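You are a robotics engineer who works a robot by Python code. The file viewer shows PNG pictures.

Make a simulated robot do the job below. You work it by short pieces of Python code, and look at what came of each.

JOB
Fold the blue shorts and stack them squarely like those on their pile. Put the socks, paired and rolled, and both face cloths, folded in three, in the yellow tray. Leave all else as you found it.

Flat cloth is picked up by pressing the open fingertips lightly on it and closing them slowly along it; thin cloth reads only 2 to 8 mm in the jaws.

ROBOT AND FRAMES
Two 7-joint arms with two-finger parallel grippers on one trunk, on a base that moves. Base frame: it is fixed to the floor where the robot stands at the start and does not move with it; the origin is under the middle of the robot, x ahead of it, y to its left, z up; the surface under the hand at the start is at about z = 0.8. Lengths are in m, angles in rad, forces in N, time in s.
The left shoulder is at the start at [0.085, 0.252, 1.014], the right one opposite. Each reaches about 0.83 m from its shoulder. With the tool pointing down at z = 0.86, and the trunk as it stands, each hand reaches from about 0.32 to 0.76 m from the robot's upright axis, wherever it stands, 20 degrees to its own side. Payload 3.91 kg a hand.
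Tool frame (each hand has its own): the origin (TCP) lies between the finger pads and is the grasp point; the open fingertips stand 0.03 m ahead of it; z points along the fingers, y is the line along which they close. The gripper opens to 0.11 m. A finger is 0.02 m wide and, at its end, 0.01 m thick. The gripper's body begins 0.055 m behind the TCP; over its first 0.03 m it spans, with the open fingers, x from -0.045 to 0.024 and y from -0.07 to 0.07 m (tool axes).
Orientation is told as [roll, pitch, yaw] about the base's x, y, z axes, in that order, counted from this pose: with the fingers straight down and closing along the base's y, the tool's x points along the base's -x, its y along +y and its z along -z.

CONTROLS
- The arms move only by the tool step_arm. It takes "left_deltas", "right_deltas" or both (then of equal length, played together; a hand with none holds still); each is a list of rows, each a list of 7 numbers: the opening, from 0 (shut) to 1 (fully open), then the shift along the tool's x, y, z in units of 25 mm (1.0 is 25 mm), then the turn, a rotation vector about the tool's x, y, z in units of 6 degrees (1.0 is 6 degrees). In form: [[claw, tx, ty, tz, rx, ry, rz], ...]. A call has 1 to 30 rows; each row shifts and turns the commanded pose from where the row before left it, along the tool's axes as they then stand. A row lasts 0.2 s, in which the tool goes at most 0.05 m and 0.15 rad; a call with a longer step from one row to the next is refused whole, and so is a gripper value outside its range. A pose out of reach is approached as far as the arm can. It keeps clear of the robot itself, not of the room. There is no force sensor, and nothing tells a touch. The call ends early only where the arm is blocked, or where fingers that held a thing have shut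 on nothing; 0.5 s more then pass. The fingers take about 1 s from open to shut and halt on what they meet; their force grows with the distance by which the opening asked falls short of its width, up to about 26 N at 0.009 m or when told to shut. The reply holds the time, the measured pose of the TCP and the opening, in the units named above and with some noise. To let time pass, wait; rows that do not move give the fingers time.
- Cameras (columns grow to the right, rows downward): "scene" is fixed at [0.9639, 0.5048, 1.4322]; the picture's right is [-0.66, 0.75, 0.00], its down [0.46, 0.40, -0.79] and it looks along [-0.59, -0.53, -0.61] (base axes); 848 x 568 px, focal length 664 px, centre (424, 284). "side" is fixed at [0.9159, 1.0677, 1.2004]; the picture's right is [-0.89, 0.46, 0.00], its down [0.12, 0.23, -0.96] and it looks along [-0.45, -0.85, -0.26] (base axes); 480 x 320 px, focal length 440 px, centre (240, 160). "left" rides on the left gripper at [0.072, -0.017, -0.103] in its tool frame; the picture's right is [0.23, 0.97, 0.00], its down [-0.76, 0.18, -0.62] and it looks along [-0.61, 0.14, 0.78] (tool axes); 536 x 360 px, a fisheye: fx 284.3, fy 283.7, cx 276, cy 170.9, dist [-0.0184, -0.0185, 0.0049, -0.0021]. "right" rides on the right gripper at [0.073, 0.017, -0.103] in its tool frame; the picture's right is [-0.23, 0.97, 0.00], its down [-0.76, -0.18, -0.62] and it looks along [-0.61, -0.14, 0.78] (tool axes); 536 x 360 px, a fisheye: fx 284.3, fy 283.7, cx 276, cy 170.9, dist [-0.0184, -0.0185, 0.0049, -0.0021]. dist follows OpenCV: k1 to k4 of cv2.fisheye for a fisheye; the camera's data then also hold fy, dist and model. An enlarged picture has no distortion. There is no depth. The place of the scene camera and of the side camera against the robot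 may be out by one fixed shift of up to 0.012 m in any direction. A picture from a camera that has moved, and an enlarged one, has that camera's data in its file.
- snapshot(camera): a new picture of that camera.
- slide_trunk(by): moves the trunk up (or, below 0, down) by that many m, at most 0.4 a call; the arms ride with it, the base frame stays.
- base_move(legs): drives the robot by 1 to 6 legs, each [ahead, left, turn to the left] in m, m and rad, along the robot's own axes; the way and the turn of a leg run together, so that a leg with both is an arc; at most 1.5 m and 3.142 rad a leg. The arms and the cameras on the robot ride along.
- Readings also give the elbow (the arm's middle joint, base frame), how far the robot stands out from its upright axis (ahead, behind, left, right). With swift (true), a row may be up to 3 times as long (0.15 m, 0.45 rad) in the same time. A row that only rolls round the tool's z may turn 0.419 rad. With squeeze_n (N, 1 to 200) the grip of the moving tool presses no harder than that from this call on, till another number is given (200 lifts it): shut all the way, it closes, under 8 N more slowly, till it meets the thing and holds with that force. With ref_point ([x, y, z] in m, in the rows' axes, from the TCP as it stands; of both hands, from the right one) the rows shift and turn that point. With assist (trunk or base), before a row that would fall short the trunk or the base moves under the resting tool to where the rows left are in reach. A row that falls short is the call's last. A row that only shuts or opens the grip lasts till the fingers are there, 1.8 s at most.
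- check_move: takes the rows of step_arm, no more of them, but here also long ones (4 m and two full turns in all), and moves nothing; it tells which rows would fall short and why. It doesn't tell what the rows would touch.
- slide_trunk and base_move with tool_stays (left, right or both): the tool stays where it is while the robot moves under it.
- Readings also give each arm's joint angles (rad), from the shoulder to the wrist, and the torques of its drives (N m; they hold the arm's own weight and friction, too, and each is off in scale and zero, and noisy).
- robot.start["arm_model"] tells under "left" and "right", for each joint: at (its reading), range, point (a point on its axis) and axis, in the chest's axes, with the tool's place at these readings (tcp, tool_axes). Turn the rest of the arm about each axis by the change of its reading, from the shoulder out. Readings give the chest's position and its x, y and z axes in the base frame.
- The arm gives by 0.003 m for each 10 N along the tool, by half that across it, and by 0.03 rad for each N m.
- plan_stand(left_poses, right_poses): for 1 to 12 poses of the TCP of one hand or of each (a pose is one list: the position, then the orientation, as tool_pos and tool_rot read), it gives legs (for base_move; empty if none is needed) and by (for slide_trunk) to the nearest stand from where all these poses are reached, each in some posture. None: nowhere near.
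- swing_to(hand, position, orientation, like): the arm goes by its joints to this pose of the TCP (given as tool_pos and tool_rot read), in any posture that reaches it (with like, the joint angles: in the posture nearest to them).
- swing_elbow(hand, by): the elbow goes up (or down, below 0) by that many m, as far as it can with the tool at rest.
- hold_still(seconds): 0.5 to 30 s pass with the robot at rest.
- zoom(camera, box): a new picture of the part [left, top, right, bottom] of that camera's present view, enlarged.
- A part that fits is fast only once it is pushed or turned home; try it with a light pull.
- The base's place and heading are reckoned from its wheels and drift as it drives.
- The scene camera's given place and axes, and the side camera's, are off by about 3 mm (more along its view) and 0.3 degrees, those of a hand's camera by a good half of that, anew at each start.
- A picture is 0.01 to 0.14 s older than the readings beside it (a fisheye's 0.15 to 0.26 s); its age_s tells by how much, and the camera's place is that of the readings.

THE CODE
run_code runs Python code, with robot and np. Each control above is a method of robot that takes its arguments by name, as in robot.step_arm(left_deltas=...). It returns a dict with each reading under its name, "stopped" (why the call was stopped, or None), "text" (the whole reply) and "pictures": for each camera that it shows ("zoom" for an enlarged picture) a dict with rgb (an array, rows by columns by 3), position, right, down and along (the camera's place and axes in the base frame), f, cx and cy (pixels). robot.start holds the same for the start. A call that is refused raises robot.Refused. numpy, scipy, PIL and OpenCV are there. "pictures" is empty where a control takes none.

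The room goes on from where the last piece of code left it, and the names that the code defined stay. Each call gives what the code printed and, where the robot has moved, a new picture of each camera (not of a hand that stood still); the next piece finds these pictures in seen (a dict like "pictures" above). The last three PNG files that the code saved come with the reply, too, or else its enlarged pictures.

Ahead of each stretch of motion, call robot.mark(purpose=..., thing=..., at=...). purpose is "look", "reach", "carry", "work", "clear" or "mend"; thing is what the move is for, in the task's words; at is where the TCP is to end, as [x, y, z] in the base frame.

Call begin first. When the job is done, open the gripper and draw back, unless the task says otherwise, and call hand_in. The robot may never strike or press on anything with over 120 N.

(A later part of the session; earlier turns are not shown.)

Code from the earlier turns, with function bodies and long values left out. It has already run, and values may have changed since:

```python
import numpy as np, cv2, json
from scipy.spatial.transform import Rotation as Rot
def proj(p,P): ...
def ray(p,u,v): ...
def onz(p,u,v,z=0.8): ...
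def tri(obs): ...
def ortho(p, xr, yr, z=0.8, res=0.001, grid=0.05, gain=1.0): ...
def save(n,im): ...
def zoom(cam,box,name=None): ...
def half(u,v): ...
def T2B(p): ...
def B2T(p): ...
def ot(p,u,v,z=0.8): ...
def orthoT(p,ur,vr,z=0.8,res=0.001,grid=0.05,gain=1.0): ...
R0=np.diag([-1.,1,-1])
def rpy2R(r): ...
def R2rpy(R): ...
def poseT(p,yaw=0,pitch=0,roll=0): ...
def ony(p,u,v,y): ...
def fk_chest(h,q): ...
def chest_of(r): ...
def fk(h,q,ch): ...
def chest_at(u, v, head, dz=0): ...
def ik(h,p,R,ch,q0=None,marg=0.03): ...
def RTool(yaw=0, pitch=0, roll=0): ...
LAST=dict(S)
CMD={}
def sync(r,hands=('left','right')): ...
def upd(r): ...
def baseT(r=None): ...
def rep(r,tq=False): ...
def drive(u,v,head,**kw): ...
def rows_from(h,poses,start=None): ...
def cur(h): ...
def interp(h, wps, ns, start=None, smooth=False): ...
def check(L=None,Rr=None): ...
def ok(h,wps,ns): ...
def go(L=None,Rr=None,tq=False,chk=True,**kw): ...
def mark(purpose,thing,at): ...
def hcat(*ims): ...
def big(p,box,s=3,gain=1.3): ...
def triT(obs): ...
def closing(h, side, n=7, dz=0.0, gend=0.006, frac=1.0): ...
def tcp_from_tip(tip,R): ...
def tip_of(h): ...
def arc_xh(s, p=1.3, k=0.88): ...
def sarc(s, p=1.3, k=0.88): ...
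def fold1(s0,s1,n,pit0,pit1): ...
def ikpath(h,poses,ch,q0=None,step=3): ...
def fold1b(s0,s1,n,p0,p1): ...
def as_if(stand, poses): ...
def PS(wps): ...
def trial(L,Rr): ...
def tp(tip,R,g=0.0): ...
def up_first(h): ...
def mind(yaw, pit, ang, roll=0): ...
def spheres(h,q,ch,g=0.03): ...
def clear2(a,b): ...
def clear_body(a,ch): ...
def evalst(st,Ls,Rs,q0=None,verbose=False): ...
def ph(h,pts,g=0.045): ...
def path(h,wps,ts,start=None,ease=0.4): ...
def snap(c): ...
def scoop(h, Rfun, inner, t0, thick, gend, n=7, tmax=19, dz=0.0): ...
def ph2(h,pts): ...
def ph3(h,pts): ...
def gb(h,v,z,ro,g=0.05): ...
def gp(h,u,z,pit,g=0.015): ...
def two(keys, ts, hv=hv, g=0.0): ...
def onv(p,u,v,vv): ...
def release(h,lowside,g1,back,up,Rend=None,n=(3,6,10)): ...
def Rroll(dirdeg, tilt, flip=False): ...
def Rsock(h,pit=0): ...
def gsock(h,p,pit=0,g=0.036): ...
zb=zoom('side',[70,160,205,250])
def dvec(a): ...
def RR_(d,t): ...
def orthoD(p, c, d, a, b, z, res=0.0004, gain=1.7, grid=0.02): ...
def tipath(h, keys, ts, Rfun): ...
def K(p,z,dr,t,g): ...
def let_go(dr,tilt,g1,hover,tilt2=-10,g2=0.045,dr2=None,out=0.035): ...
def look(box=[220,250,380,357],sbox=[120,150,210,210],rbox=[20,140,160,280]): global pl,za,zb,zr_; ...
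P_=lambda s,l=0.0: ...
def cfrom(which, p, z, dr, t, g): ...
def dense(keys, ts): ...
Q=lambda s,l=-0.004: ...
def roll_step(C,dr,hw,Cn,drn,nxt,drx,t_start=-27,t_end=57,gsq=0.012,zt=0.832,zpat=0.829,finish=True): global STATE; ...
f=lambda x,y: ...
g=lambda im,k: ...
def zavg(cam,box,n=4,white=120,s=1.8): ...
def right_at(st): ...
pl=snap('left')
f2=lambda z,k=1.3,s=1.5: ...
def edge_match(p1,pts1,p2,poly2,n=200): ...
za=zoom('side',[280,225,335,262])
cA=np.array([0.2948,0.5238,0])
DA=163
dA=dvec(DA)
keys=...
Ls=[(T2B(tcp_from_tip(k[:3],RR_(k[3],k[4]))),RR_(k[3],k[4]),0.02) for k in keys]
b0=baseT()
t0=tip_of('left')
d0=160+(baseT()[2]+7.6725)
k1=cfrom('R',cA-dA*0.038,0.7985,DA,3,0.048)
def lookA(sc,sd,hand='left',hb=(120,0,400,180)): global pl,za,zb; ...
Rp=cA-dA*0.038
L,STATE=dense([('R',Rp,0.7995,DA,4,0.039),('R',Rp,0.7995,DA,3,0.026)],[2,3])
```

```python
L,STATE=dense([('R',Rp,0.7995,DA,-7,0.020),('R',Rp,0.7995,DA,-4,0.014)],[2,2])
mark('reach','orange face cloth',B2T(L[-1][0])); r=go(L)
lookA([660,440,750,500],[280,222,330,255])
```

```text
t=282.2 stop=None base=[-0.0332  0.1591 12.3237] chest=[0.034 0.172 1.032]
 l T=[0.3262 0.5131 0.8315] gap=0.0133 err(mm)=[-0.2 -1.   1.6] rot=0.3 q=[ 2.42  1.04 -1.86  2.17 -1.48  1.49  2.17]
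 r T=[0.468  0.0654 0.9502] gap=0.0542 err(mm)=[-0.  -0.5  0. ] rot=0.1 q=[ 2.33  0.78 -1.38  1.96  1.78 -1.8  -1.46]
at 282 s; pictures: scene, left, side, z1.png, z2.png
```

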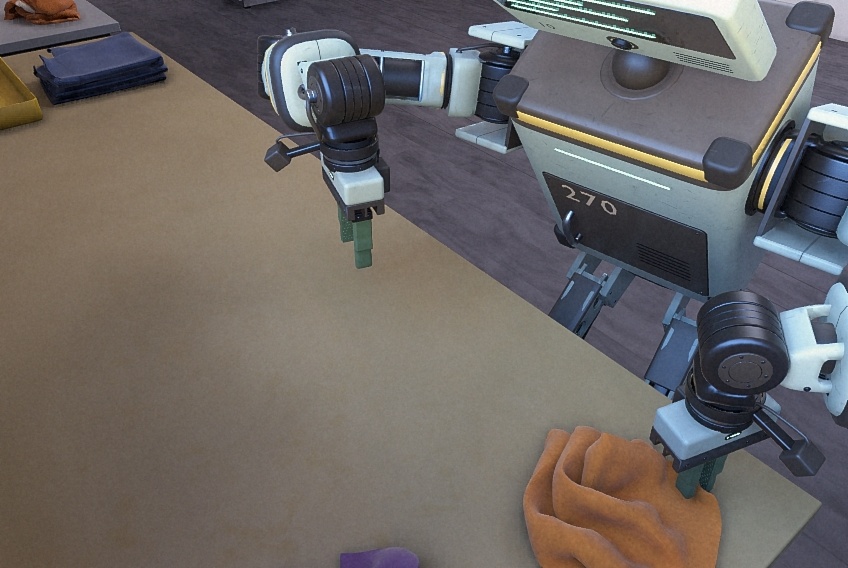

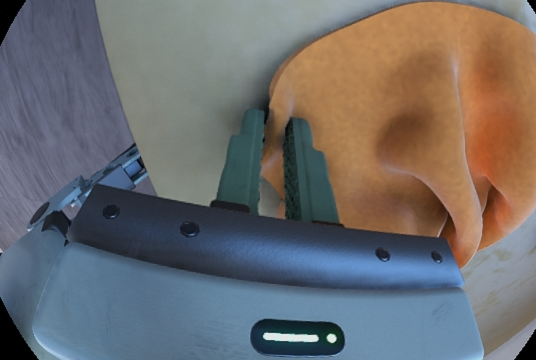

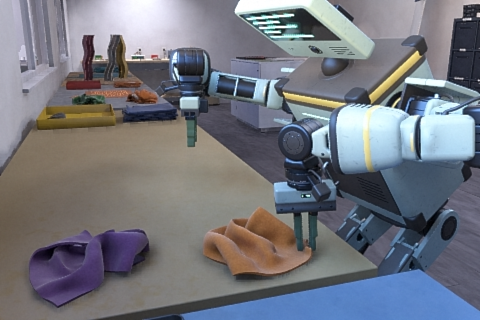

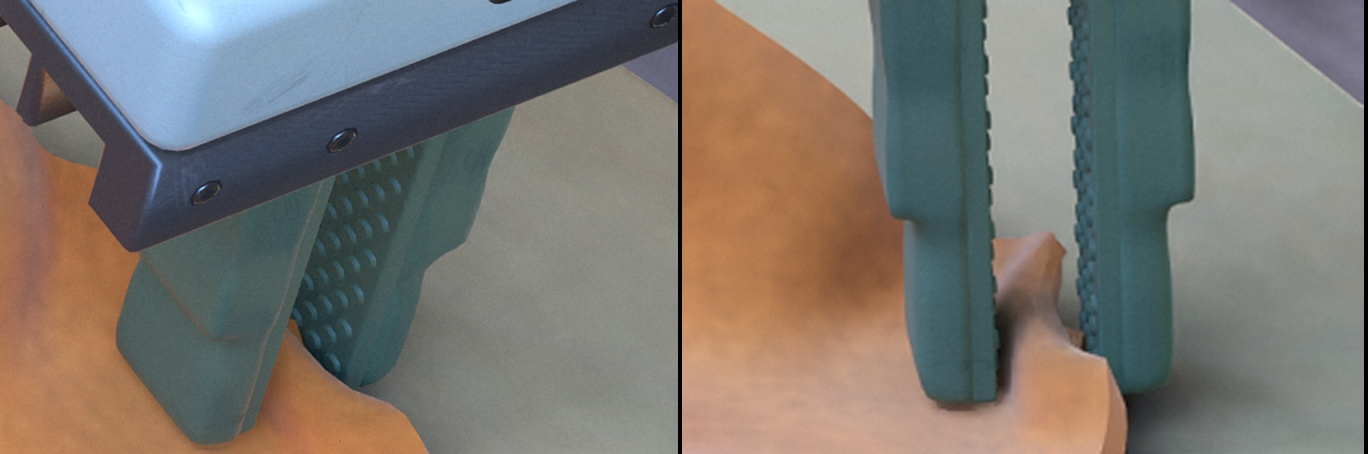

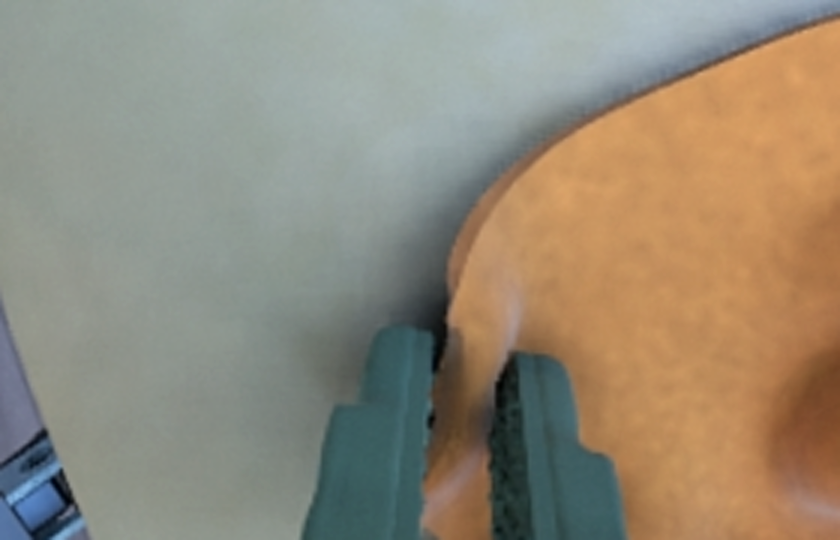

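```python
L,STATE=dense([('R',Rp,0.7990,DA,2,0.006),('R',Rp,0.7995,DA,4,0.0)],[2,2])
L+= [L[-1]]
mark('reach','orange face cloth',B2T(L[-1][0])); r=go(L)
t0=tip_of('left')
L=tipath('left',[K(t0,t0[2],DA,4,0.0),K(t0+np.array([0.012,-0.008,0]),0.86,DA+3,8,0.0)],[0,4],RR_)
mark('carry','orange face cloth',B2T(L[-1][0])); r=go(L)
lookA([600,380,780,500],[240,185,340,252])
```

```text
t=283.3 stop=None base=[-0.0332  0.1591 12.3237] chest=[0.034 0.172 1.032]
 l T=[0.3297 0.5128 0.8311] gap=0.0056 err(mm)=[ 0.5 -0.5  1.7] rot=0.2 q=[ 2.41  1.1  -1.84  2.23 -1.56  1.4   2.18]
 r T=[0.4682 0.0653 0.9502] gap=0.0542 err(mm)=[ 0.2 -0.6  0. ] rot=0.0 q=[ 2.33  0.78 -1.38  1.96  1.78 -1.8  -1.46]
t=284.6 stop=None base=[-0.0331  0.1591 12.3237] chest=[0.036 0.172 1.024]
 l T=[0.3393 0.5053 0.8904] gap=0.0056 err(mm)=[ 0.2 -0.4  0.7] rot=0.2 q=[ 2.54  1.1  -1.75  2.24 -1.45  1.47  2.23]
 r T=[0.4687 0.0655 0.9503] gap=0.0542 err(mm)=[ 0.7 -0.4  0.1] rot=0.0 q=[ 2.35  0.78 -1.37  1.96  1.8  -1.81 -1.46]
at 285 s; pictures: scene, left, side, z1.png, z2.png
```

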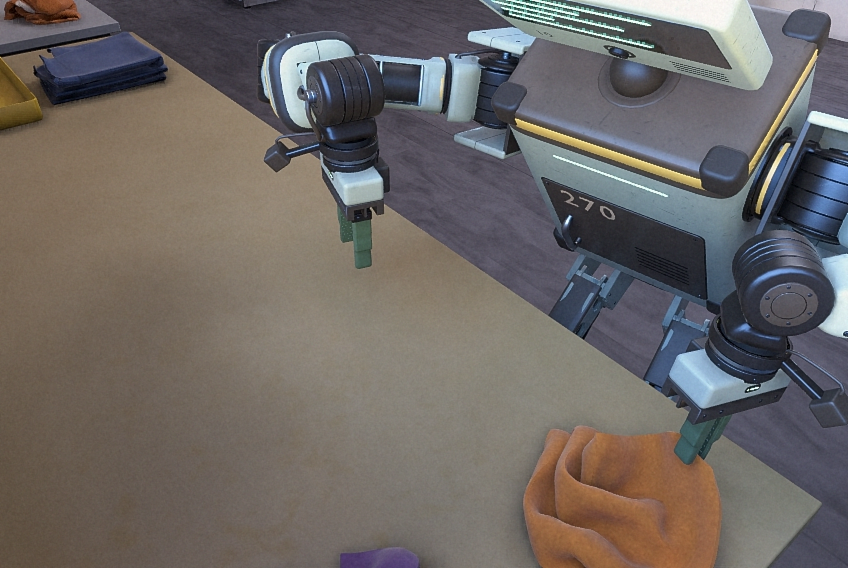

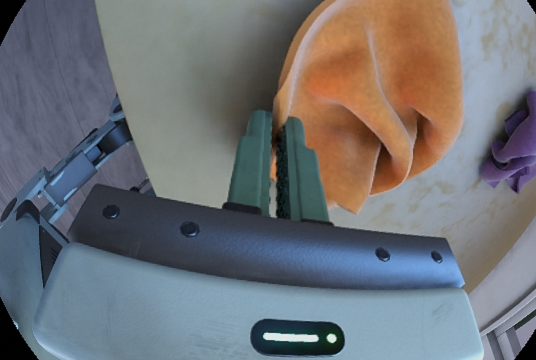

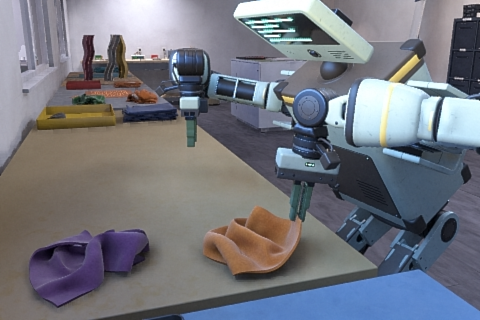

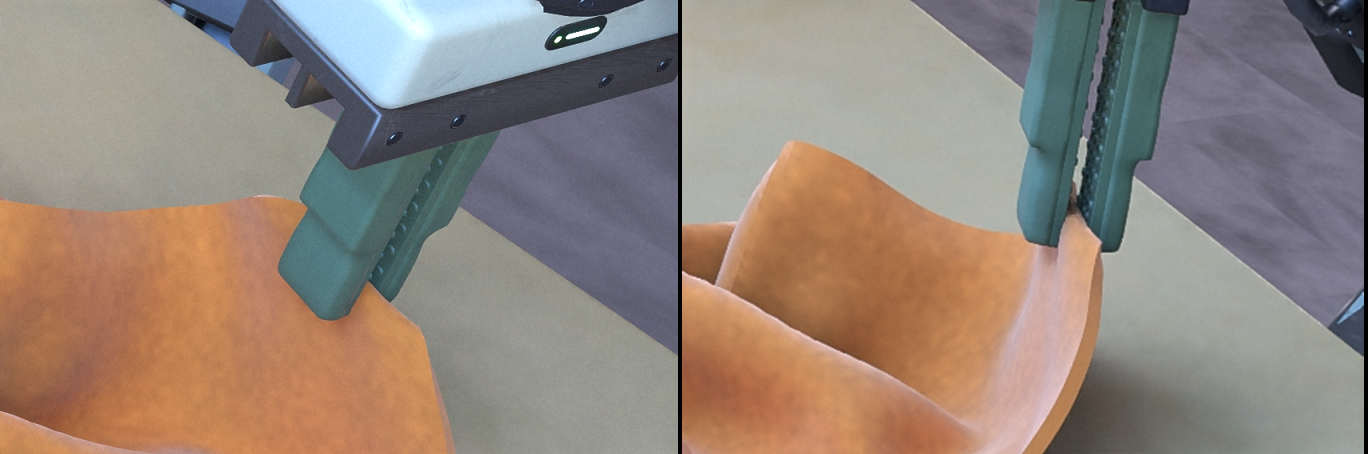

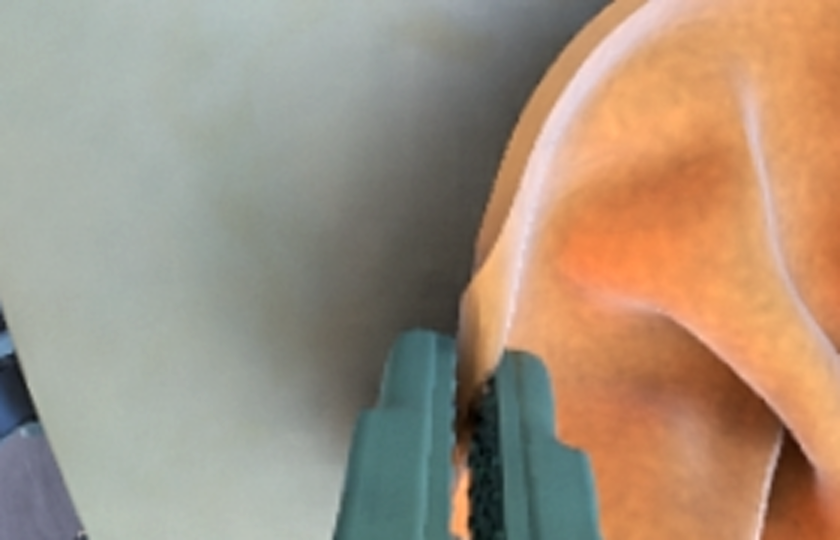

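```python
t0=tip_of('left')
L=tipath('left',[K(t0,t0[2],DA+3,8,0.0),K((0.42,0.46),1.02,175,15,0.0),K((0.50,0.40),1.23,192,27,0.0)],[0,6,14],RR_)
print(trial(L,None))
mark('carry','orange face cloth',B2T(L[-1][0])); r=go(L)
pr_=snap('right'); save('r.png',pr_['rgb'])
```

```text
every row is in reach
t=287.9 stop=None base=[-0.0332  0.1591 12.3237] chest=[0.036 0.173 1.025]
 l T=[0.4865 0.397  1.2567] gap=0.0056 err(mm)=[-0.2 -0.2 -0. ] rot=0.2 q=[ 2.96  0.29 -1.5   1.08 -1.37  1.85  2.4 ]
 r T=[0.4685 0.0657 0.9503] gap=0.0542 err(mm)=[ 0.4 -0.2  0.1] rot=0.1 q=[ 2.34  0.78 -1.37  1.96  1.8  -1.81 -1.46]
at 288 s; pictures: scene, left, side, r.png
```

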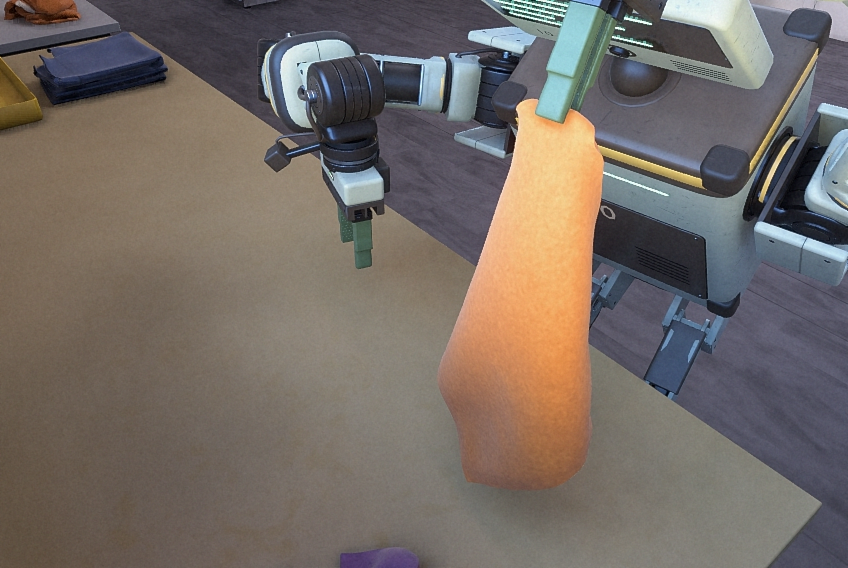

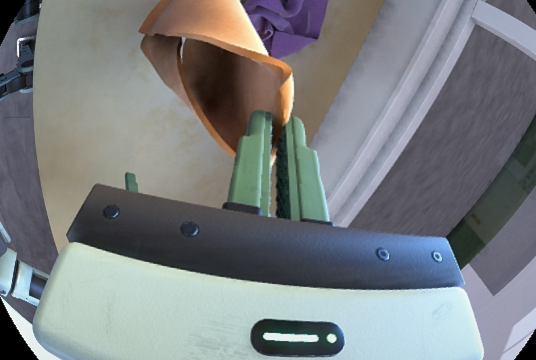

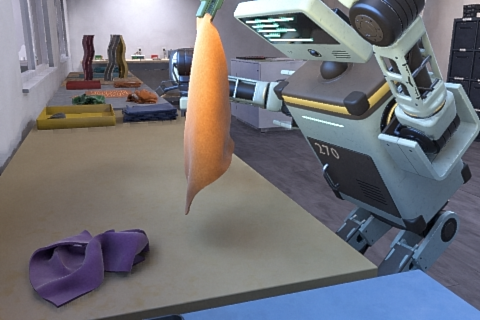

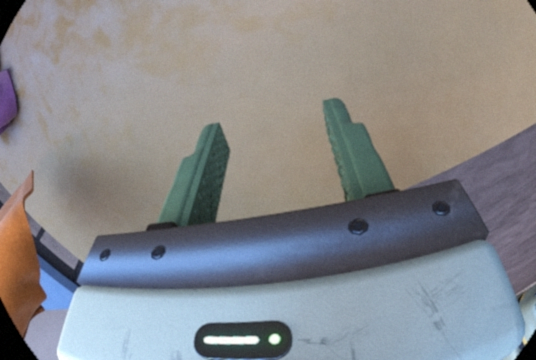

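```python
zs=zoom('side',[150,100,300,220]); zl=zoom('left',[120,0,300,170]); zr=zoom('right',[0,170,120,350]); zc=zoom('scene',[400,330,640,510])
save('a.png',hcat(f2(zs,1.2,1.8),f2(zr,1.2,1.1))); save('b.png',f2(zl,1.2,1.6)); save('c.png',f2(zc,1.0,1.0))
print(zs['rgb'].shape,zr['rgb'].shape,zl['rgb'].shape)
```

```text
(320, 480, 3) (536, 536, 3) (536, 536, 3)
at 291 s; pictures: a.png, b.png, c.png
```

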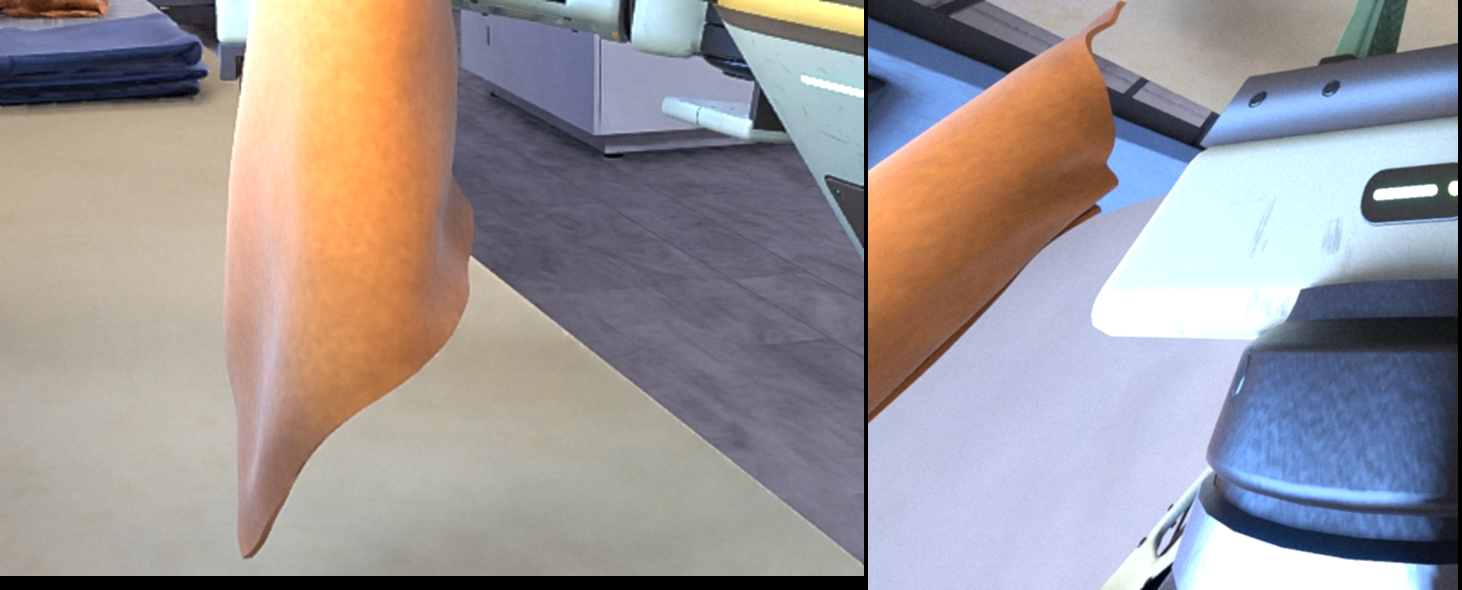

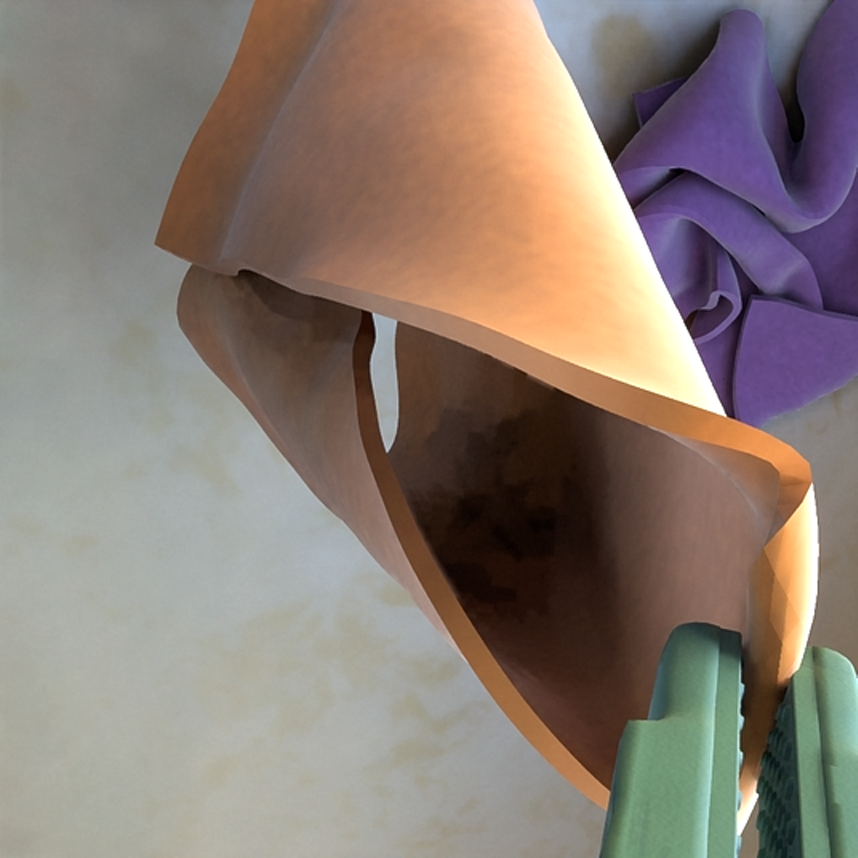

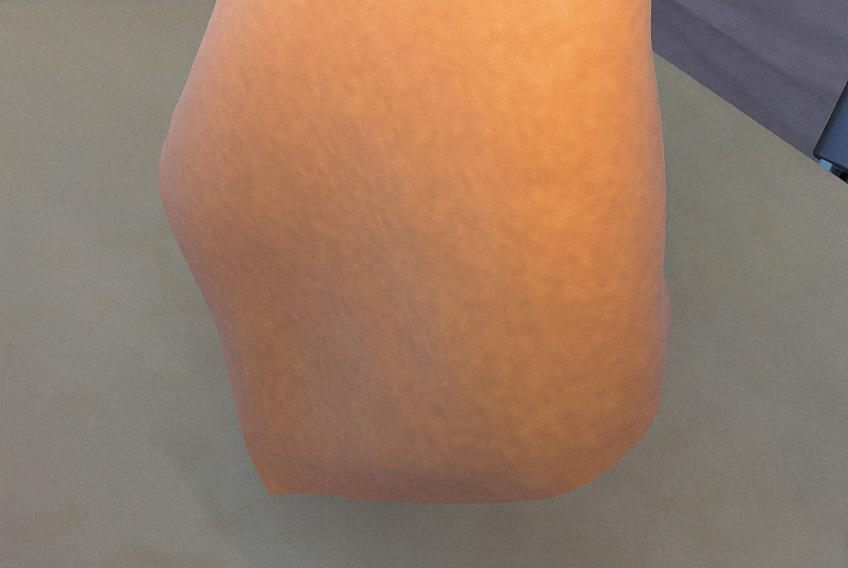

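```python
Cc,e=triT([(zl,156/1.6,243/1.6),(zr,(1100-868)/1.1,208/1.1)]); print('corner',Cc,e)
print('fold',triT([(zl,180/1.6,310/1.6),(zr,(1117-868)/1.1,180/1.1)]))
print('bottom',triT([(zc,270,493),(zs,250/1.8,557/1.8)]),triT([(zr,(1123-868)/1.1,3/1.1),(zs,250/1.8,557/1.8)]))
print('tip',tip_of('left'), 'side px of corner',proj(zs,T2B(Cc)))
for q in [(231,270),(365,310),(600,400)]:
    print(q,[ot(zl,q[0]/1.6,q[1]/1.6,z) for z in (1.0,1.05,1.1,1.15)])
st=(-0.06,-0.03,0)
Ls=PS([tp((0.50,0.10,1.23),RTool(y,27,0)) for y in (270,210,150,90,30,-20)]+[tp((0.50,0.105,1.2),RTool(20,20,0)),tp((0.50,0.11,1.15),RTool(60,10,-10)),tp((0.45,0.11,1.11),RTool(90,0,-20)),tp((0.62,0.11,0.92),RTool(90,0,-20)),tp((0.52,0.11,0.82),RTool(90,50,-10))])
Rs=PS([tp((0.41,-0.23,0.92),RTool(154,0,0)),tp((0.43,-0.22,0.94),RTool(190,0,20)),tp((0.46,-0.2,0.96),RTool(230,0,45)),tp((0.5,-0.15,0.98),RTool(260,0,70)),tp((0.5,-0.1,0.98),RTool(270,0,88)),tp((0.5,0.04,0.98),RTool(270,0,90)),tp((0.5,-0.05,1.0),RTool(270,0,75)),tp((0.5,-0.12,1.06),RTool(270,0,45)),tp((0.45,-0.14,1.11),RTool(270,0,20)),tp((0.62,-0.14,0.92),RTool(270,0,20)),tp((0.52,-0.14,0.82),RTool(270,50,10))])
evalst(st,Ls,Rs,verbose=True)
```

```text
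corner [0.4382 0.3793 0.9909] [0.0015 0.0015]
fold (array([0.4468, 0.3609, 0.9779]), array([0.0015, 0.0015]))
bottom (array([0.565 , 0.3673, 0.8494]), array([0.0001, 0.0001])) (array([0.5501, 0.375 , 0.855 ]), array([0.0162, 0.0162]))
tip [0.5  0.4  1.23] side px of corner [299.1837554  124.20511122]
(231, 270) [array([0.4567, 0.3812, 1.    ]), array([0.4499, 0.3922, 1.05  ]), array([0.4432, 0.4032, 1.1   ]), array([0.4365, 0.4141, 1.15  ])]
(365, 310) [array([0.4918, 0.3826, 1.    ]), array([0.4799, 0.3934, 1.05  ]), array([0.468 , 0.4041, 1.1   ]), array([0.4561, 0.4149, 1.15  ])]
(600, 400) [array([0.5699, 0.3794, 1.    ]), array([0.5465, 0.3906, 1.05  ]), array([0.5231, 0.4019, 1.1   ]), array([0.4997, 0.4131, 1.15  ])]
[0.    0.277 0.172 1.152] [ 2.94  0.33 -1.42  1.15 -1.41  1.9   2.44] [ 2.34  0.79 -1.37  1.96  1.8  -1.81 -1.48] low 0.977
[0.    0.319 0.208 1.152] [ 2.92  0.33 -1.39  1.15 -1.44  1.91  1.39] [ 2.21  0.89 -1.19  1.89  1.9  -1.64 -2.25] low 0.966
[0.002 0.345 0.22  1.153] [ 2.9   0.32 -1.36  1.15 -1.46  1.93  0.35] [ 1.58  0.48 -0.21  1.78  1.62 -1.98 -2.97] low 0.814
[0.093 0.305 0.194 1.152] [ 2.89  0.32 -1.33  1.15 -1.48  1.94 -0.7 ] [ 1.52  0.55 -0.33  1.98  1.57 -1.43 -2.97] low 0.803
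[0.    0.307 0.236 1.152] [ 2.88  0.32 -1.31  1.15 -1.5   1.96 -1.74] [ 2.29  0.86 -1.8   1.66  0.16  0.78 -1.75] low 0.932
[0.    0.233 0.204 1.152] [ 2.87  0.32 -1.3   1.15 -1.51  1.96 -2.62] [ 2.2   0.55 -1.7   1.62  0.22  0.52 -1.81] low 0.925
[0.    0.237 0.22  1.138] [ 2.85  0.33 -1.36  1.14 -1.41  1.98 -1.92] [ 2.55  0.71 -1.97  1.66  0.06  0.69 -1.52] low 0.976
[0.    0.203 0.238 1.194] [ 2.75  0.43 -1.37  1.19 -1.23  1.9  -1.17] [ 2.94  0.61 -2.14  1.47 -0.31  1.1  -1.05] low 1.029
[0.    0.157 0.24  1.418] [ 2.69  0.61 -1.4   1.43 -0.97  1.77 -0.54] [ 2.94  0.54 -1.79  1.42 -0.74  1.57 -0.64] low 1.018
[0.    0.157 0.222 0.849] [ 2.36  0.36 -1.56  0.87 -1.19  1.56 -1.02] [ 2.5   0.28 -1.9   0.85 -0.89  1.43 -1.06] low 0.982
[0.    0.089 0.129 2.18 ] [ 1.93  0.78 -1.48  2.21 -2.62  1.37  0.01] [ 2.14  0.68 -1.71  2.18 -2.58  1.34  0.19] low 0.824
at 291 s; pictures: none, as the robot has not moved
```

```python
mark('carry','orange face cloth',[0.51,0.10,1.257]); r=drive(-0.06,-0.03,0)
```

```text
t=293.9 stop=None base=[-0.0597 -0.0275  0.177 ] chest=[ 0.011 -0.03   1.025]
 l T=[0.4982 0.0938 1.2565] gap=0.0056 err(mm)=[0. 0. 0.] rot=0.0 q=[ 2.96  0.3  -1.5   1.09 -1.37  1.85  2.4 ]
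 r T=[ 0.4106 -0.2262  0.9505] gap=0.0542 err(mm)=[0. 0. 0.] rot=0.0 q=[ 2.34  0.78 -1.37  1.96  1.8  -1.81 -1.46]
at 294 s; pictures: scene, right, left, side
```

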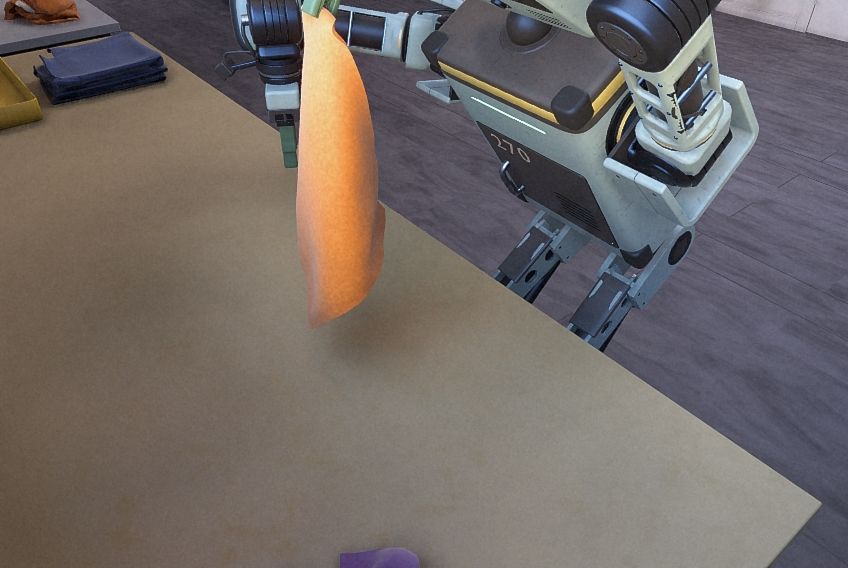

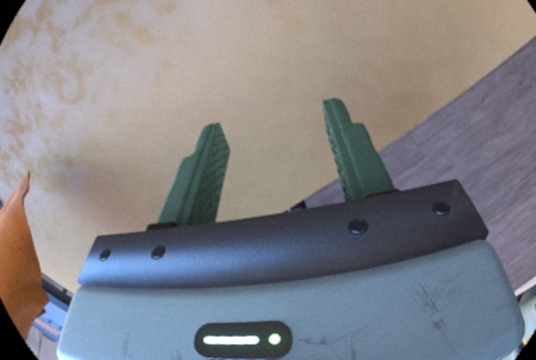

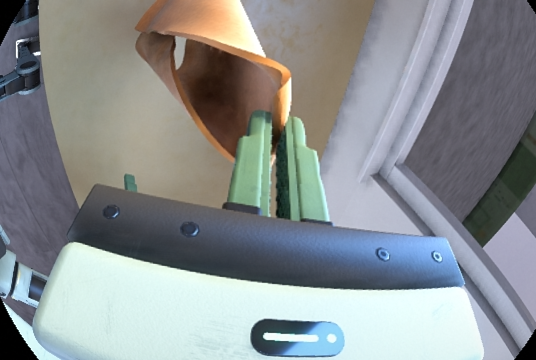

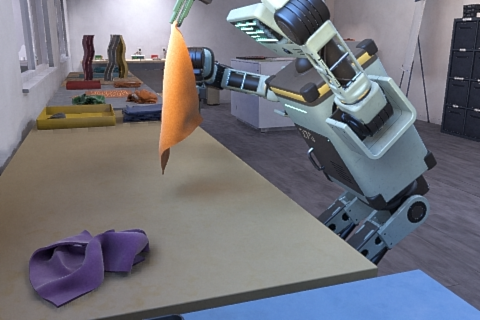

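```python
p,R,g_=cur('left'); n=16
s=np.arange(1,n+1)/n; f=0.6*(3*s**2-2*s**3)+0.4*s
ang=np.deg2rad(285)*f   # about the tool's z (pointing down): + is clockwise seen from above
print(np.diff(np.r_[0,ang]).max())
rows=[[0.0,0,0,0,0,0,float(d/np.deg2rad(6))] for d in np.diff(np.r_[0,ang])]
print(robot.check_move(left_deltas=rows)['text'], [l for l in LAST['text'].split('\n') if 'allow' in l])
```

```text
0.4026955231664453
every row is in reach []
at 297 s; pictures: scene, side
```

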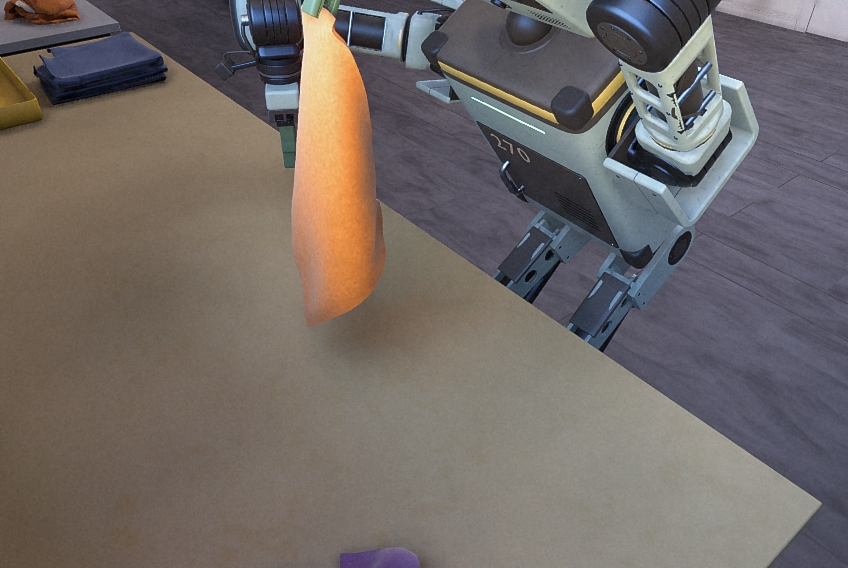

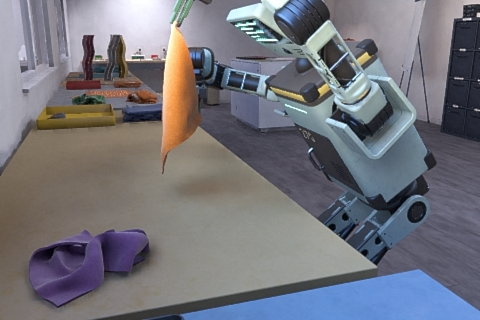

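```python
def spin(h,deg,n):
    p,R,g_=cur(h); s=np.arange(1,n+1)/n; f=0.6*(3*s**2-2*s**3)+0.4*s; ang=np.deg2rad(deg)*f
    rows=[[float(g_/0.11),0,0,0,0,0,float(d/np.deg2rad(6))] for d in np.diff(np.r_[0,ang])]
    r=upd(robot.step_arm(**{h+'_deltas':rows})); CMD[h][1]=R@Rot.from_euler('z',deg,degrees=True).as_matrix(); rep(r); return r
mark('work','orange face cloth',cur('left')[0]); r=spin('left',285,18)
```

```text
t=301.5 stop=None base=[-0.0597 -0.0277  0.177 ] chest=[ 0.011 -0.03   1.024]
 l T=[0.4985 0.0938 1.2561] gap=0.0056 err(mm)=[ 0.3 -0.  -0.4] rot=0.2 q=[ 2.88  0.28 -1.33  1.08 -1.51  1.94 -2.57]
 r T=[ 0.4107 -0.2262  0.9505] gap=0.0542 err(mm)=[0.1 0.  0. ] rot=0.1 q=[ 2.34  0.78 -1.37  1.96  1.8  -1.81 -1.46]
at 301 s; pictures: scene, left, side
```

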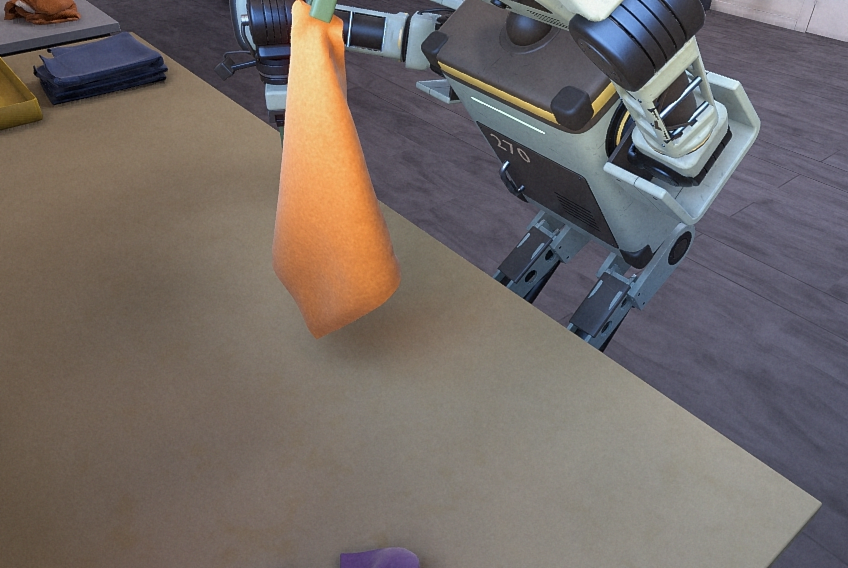

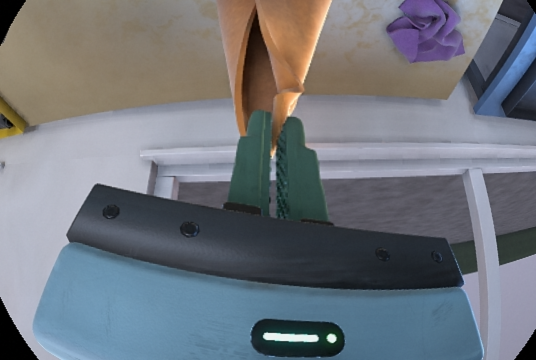

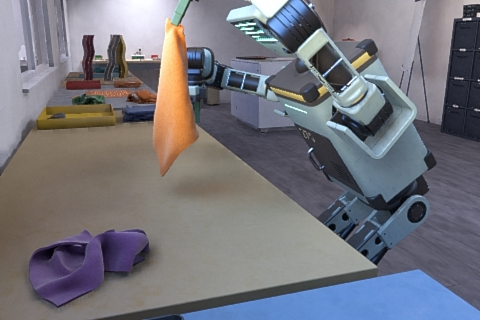

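```python
zr=zoom('right',[0,170,120,350]); save('a.png',f2(zr,1.2,1.5))
Rz=lambda a: Rot.from_euler('z',a,degrees=True).as_matrix()
Rpre=Rz(-25)@RTool(270,0,88); ppre=tcp_from_tip((0.445,-0.085,1.0),Rpre)
ch=(np.array(LAST['chest position']),np.array(LAST['chest axes']).T)
q0=np.array(LAST['right_joint angles']); print(B2T(fk('right',q0,ch)[0]))
q1,e1,e2=ik('right',T2B(ppre),Rpre,ch,[2.3,0.7,-1.6,1.7,0.2,0.4,-1.8]); print(q1.round(2),e1,e2)
for s in np.linspace(0,1,7):
    p_,R_,_=fk('right',q0+(q1-q0)*s,ch); print(np.round(B2T(p_+0.03*R_[:,2]),3))
def R2rpy(R): return Rot.from_matrix(R@R0.T).as_euler('xyz')
print(R2rpy(CMD['right'][1]),LAST['right_tool_rot'],R2rpy(Rpre),np.abs(rpy2R(R2rpy(Rpre))-Rpre).max())
```

```text
[ 0.41141717 -0.22635527  0.95004731]
[ 2.19  1.08 -1.6   2.27  0.2  -0.07 -1.78] 3.801386591068872e-06 3.1146203593512244e-05
[ 0.411 -0.226  0.92 ]
[ 0.472 -0.206  0.909]
[ 0.522 -0.187  0.92 ]
[ 0.548 -0.164  0.947]
[ 0.543 -0.137  0.978]
[ 0.507 -0.109  0.999]
[ 0.445 -0.085  1.   ]
[-2.000e-03  0.000e+00  2.506e+00] [-0.002, 0.0, 2.508] [-5.32907052e-15  1.53588974e+00 -2.17921810e+00] 4.440892098500626e-16
at 305 s; pictures: a.png
```

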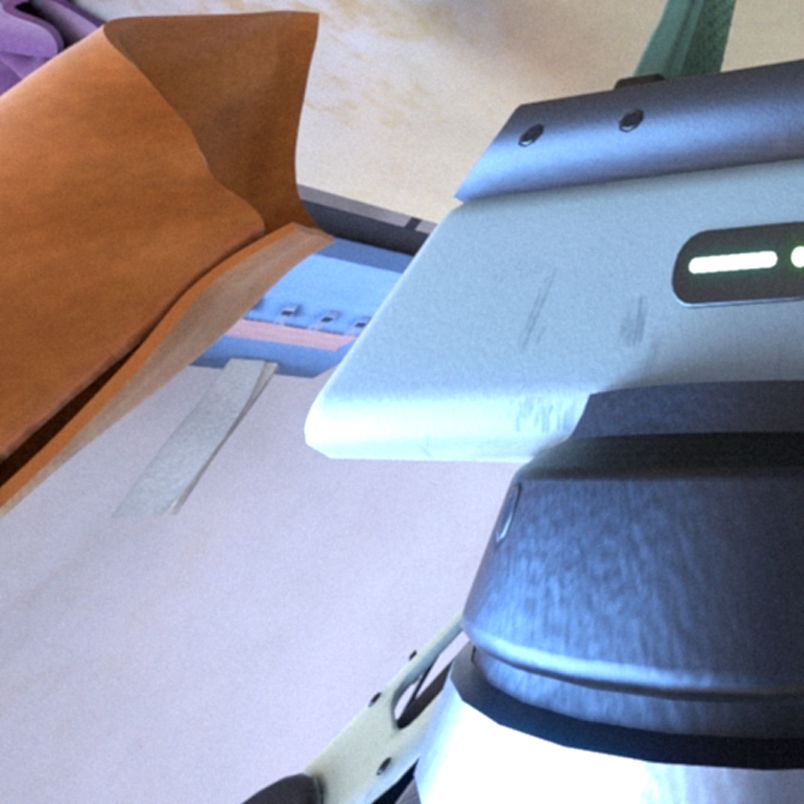

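```python
for v_ in (0.0,0.02,0.04,0.06): print(onv(zr,293/1.5,225/1.5,v_))
print('bottom',ot(zr,318/1.5,14/1.5,0.848))
Rpre=Rz(-8)@RTool(270,0,86); ppre=tcp_from_tip((0.455,-0.06,0.995),Rpre)
q1,e1,e2=ik('right',T2B(ppre),Rpre,ch,[2.3,0.7,-1.6,1.7,0.2,0.4,-1.8]); print(q1.round(2),e1,e2)
for s in np.linspace(0,1,7):
    p_,R_,_=fk('right',q0+(q1-q0)*s,ch); print(np.round(B2T(p_+0.03*R_[:,2]),3))
```

```text
[0.472 0.    0.99 ]
[0.472 0.02  0.985]
[0.473 0.04  0.98 ]
[0.473 0.06  0.976]
bottom [0.5556 0.1084 0.848 ]
[ 2.35  0.93 -1.78  2.    0.16  0.37 -1.71] 1.8743295511252725e-06 1.2850107224910976e-05
[ 0.411 -0.226  0.92 ]
[ 0.49  -0.192  0.915]
[ 0.554 -0.164  0.94 ]
[ 0.585 -0.134  0.979]
[ 0.575 -0.101  1.012]
[ 0.527 -0.072  1.02 ]
[ 0.455 -0.06   0.995]
at 305 s; pictures: none, as the robot has not moved
```

```python
ppre=tcp_from_tip((0.460,-0.06,0.997),Rpre)
mark('reach','orange face cloth',ppre)
r=upd(robot.swing_to(hand='right',position=[float(x) for x in T2B(ppre)],orientation=[float(x) for x in R2rpy(Rpre)],like=[float(x) for x in q1]))
print(r['text'][:200]); CMD['right']=[T2B(ppre),Rpre]; rep(r)
pr2=snap('right'); save('r.png',big(pr2,(100,0,436,230),3,1.2))
```

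```text
time_s: 308.9
left_tool_pos: [0.5071, 0.0073, 1.2562]
left_tool_rot: [0.131, -0.452, -0.465]
left_finger_gap: 0.0056
left_joint angles: [2.869, 0.284, -1.325, 1.094, -1.515, 1.937, -2.56]
left_joint t
t=308.9 stop=None base=[-0.0597 -0.0277  0.177 ] chest=[ 0.01  -0.03   1.027]
 l T=[0.4984 0.094  1.2562] gap=0.0056 err(mm)=[ 0.2  0.2 -0.3] rot=0.1 q=[ 2.87  0.28 -1.32  1.09 -1.52  1.94 -2.56]
 r T=[ 0.4553 -0.0901  0.9995] gap=0.0542 err(mm)=[-0.5 -0.4  0.4] rot=0.2 q=[ 2.35  0.92 -1.8   1.98  0.17  0.38 -1.72]
at 309 s; pictures: scene, right, side, r.png
```

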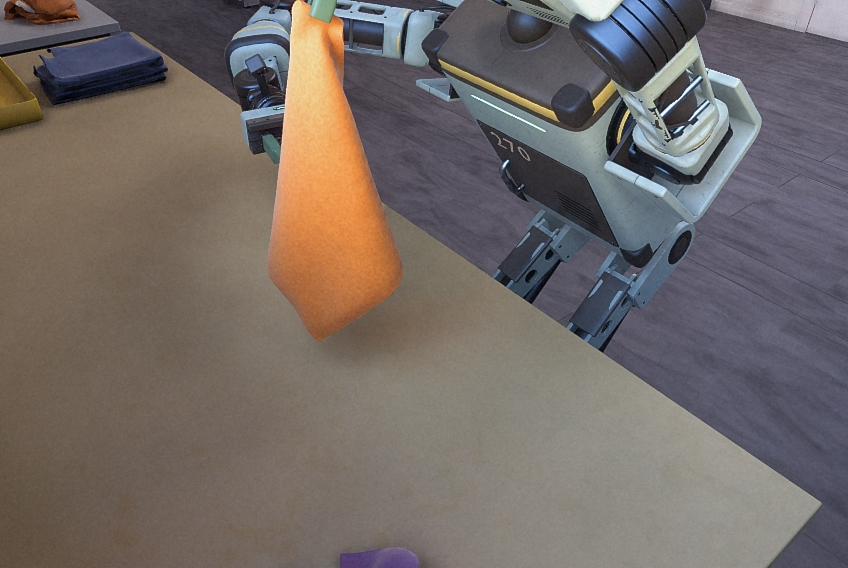

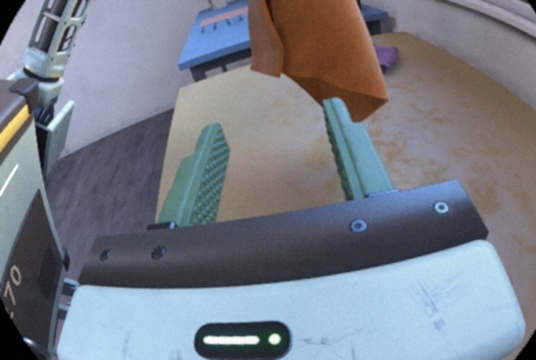

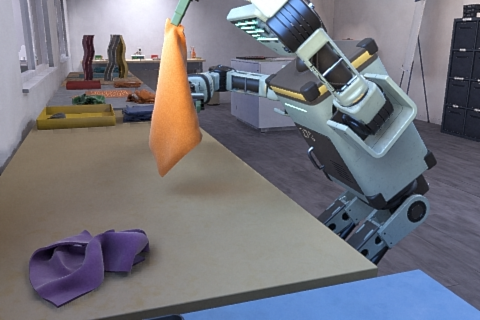

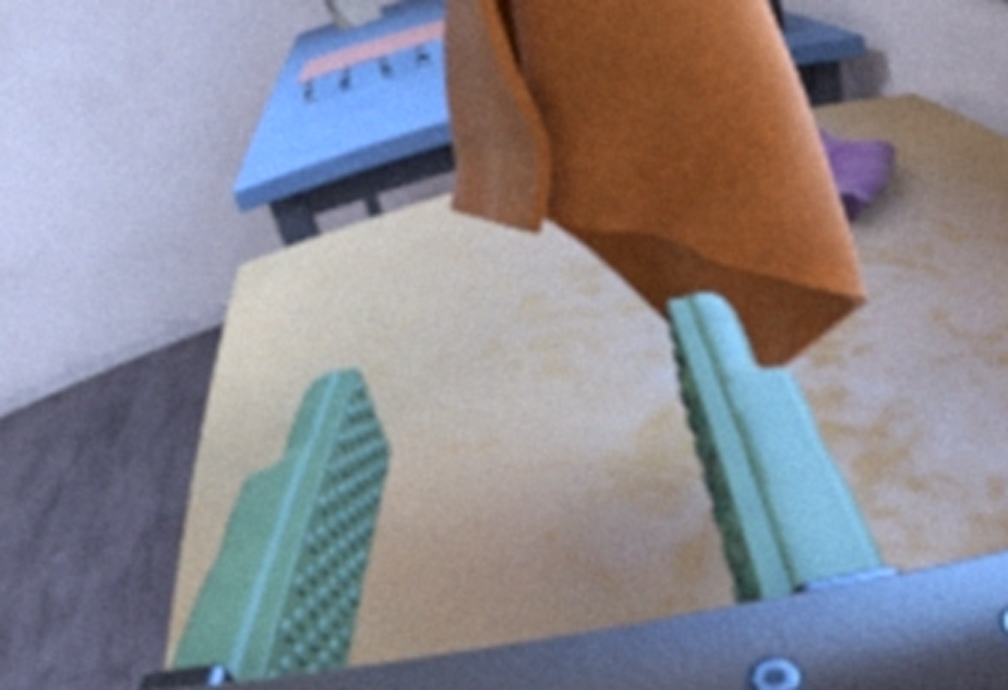

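```python
ims=[]
for i in range(6):
    rr=robot.zoom(camera='right',box=[230,10,330,110]); ims.append(cv2.resize(np.clip(rr['pictures']['zoom']['rgb']*1.2,0,255).astype(np.uint8),None,fx=0.8,fy=0.8)); print(rr.get('time_s'))
    import time; time.sleep(0.2)
save('a.png',np.vstack([hcat(*ims[:3]),hcat(*ims[3:])]))
```

```text
None
None
None
None
None
None
at 309 s; pictures: a.png
```

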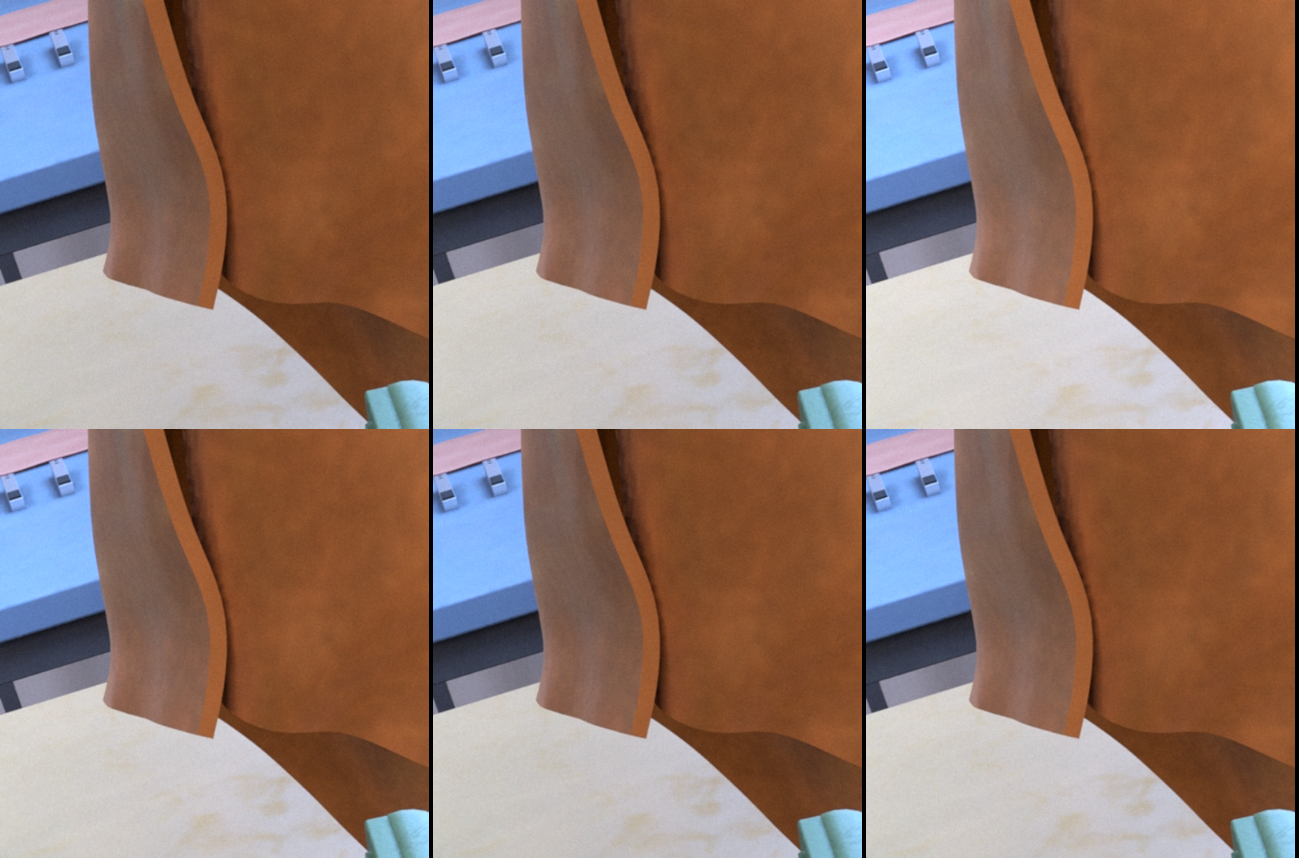

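```python
z5=rr['pictures']['zoom']
print('corner',triT([(zr,293/1.5,225/1.5),(z5,211/0.8,308/0.8)]))
print('junction',triT([(zr,265/1.5,232/1.5),(z5,223/0.8,277/0.8)]))
print('outer low',triT([(zr,335/1.5,238/1.5),(z5,104/0.8,271/0.8)]))
print('B-wing fold',triT([(zr,104/1.5,25/1.5),(pr2,100+865/3,298/3)]))
print(B2T(z5['position']),B2T(zr['position']))
zl=zoom('left',[200,0,330,130]); save('b.png',f2(zl,1.2,1.4))
zs=zoom('side',[140,90,230,150]); save('c.png',f2(zs,1.2,1.6))
```

```text
corner (array([0.4733, 0.0356, 0.9815]), array([0.0006, 0.0006]))
junction (array([0.4791, 0.046 , 0.9837]), array([0., 0.]))
outer low (array([0.4504, 0.1461, 0.9566]), array([0.0011, 0.0011]))
B-wing fold (array([0.5813, 0.045 , 0.9266]), array([0.0011, 0.0011]))
[ 0.45826713 -0.18861169  1.0795    ] [ 0.46799502 -0.27319525  1.0537    ]
at 309 s; pictures: b.png, c.png
```

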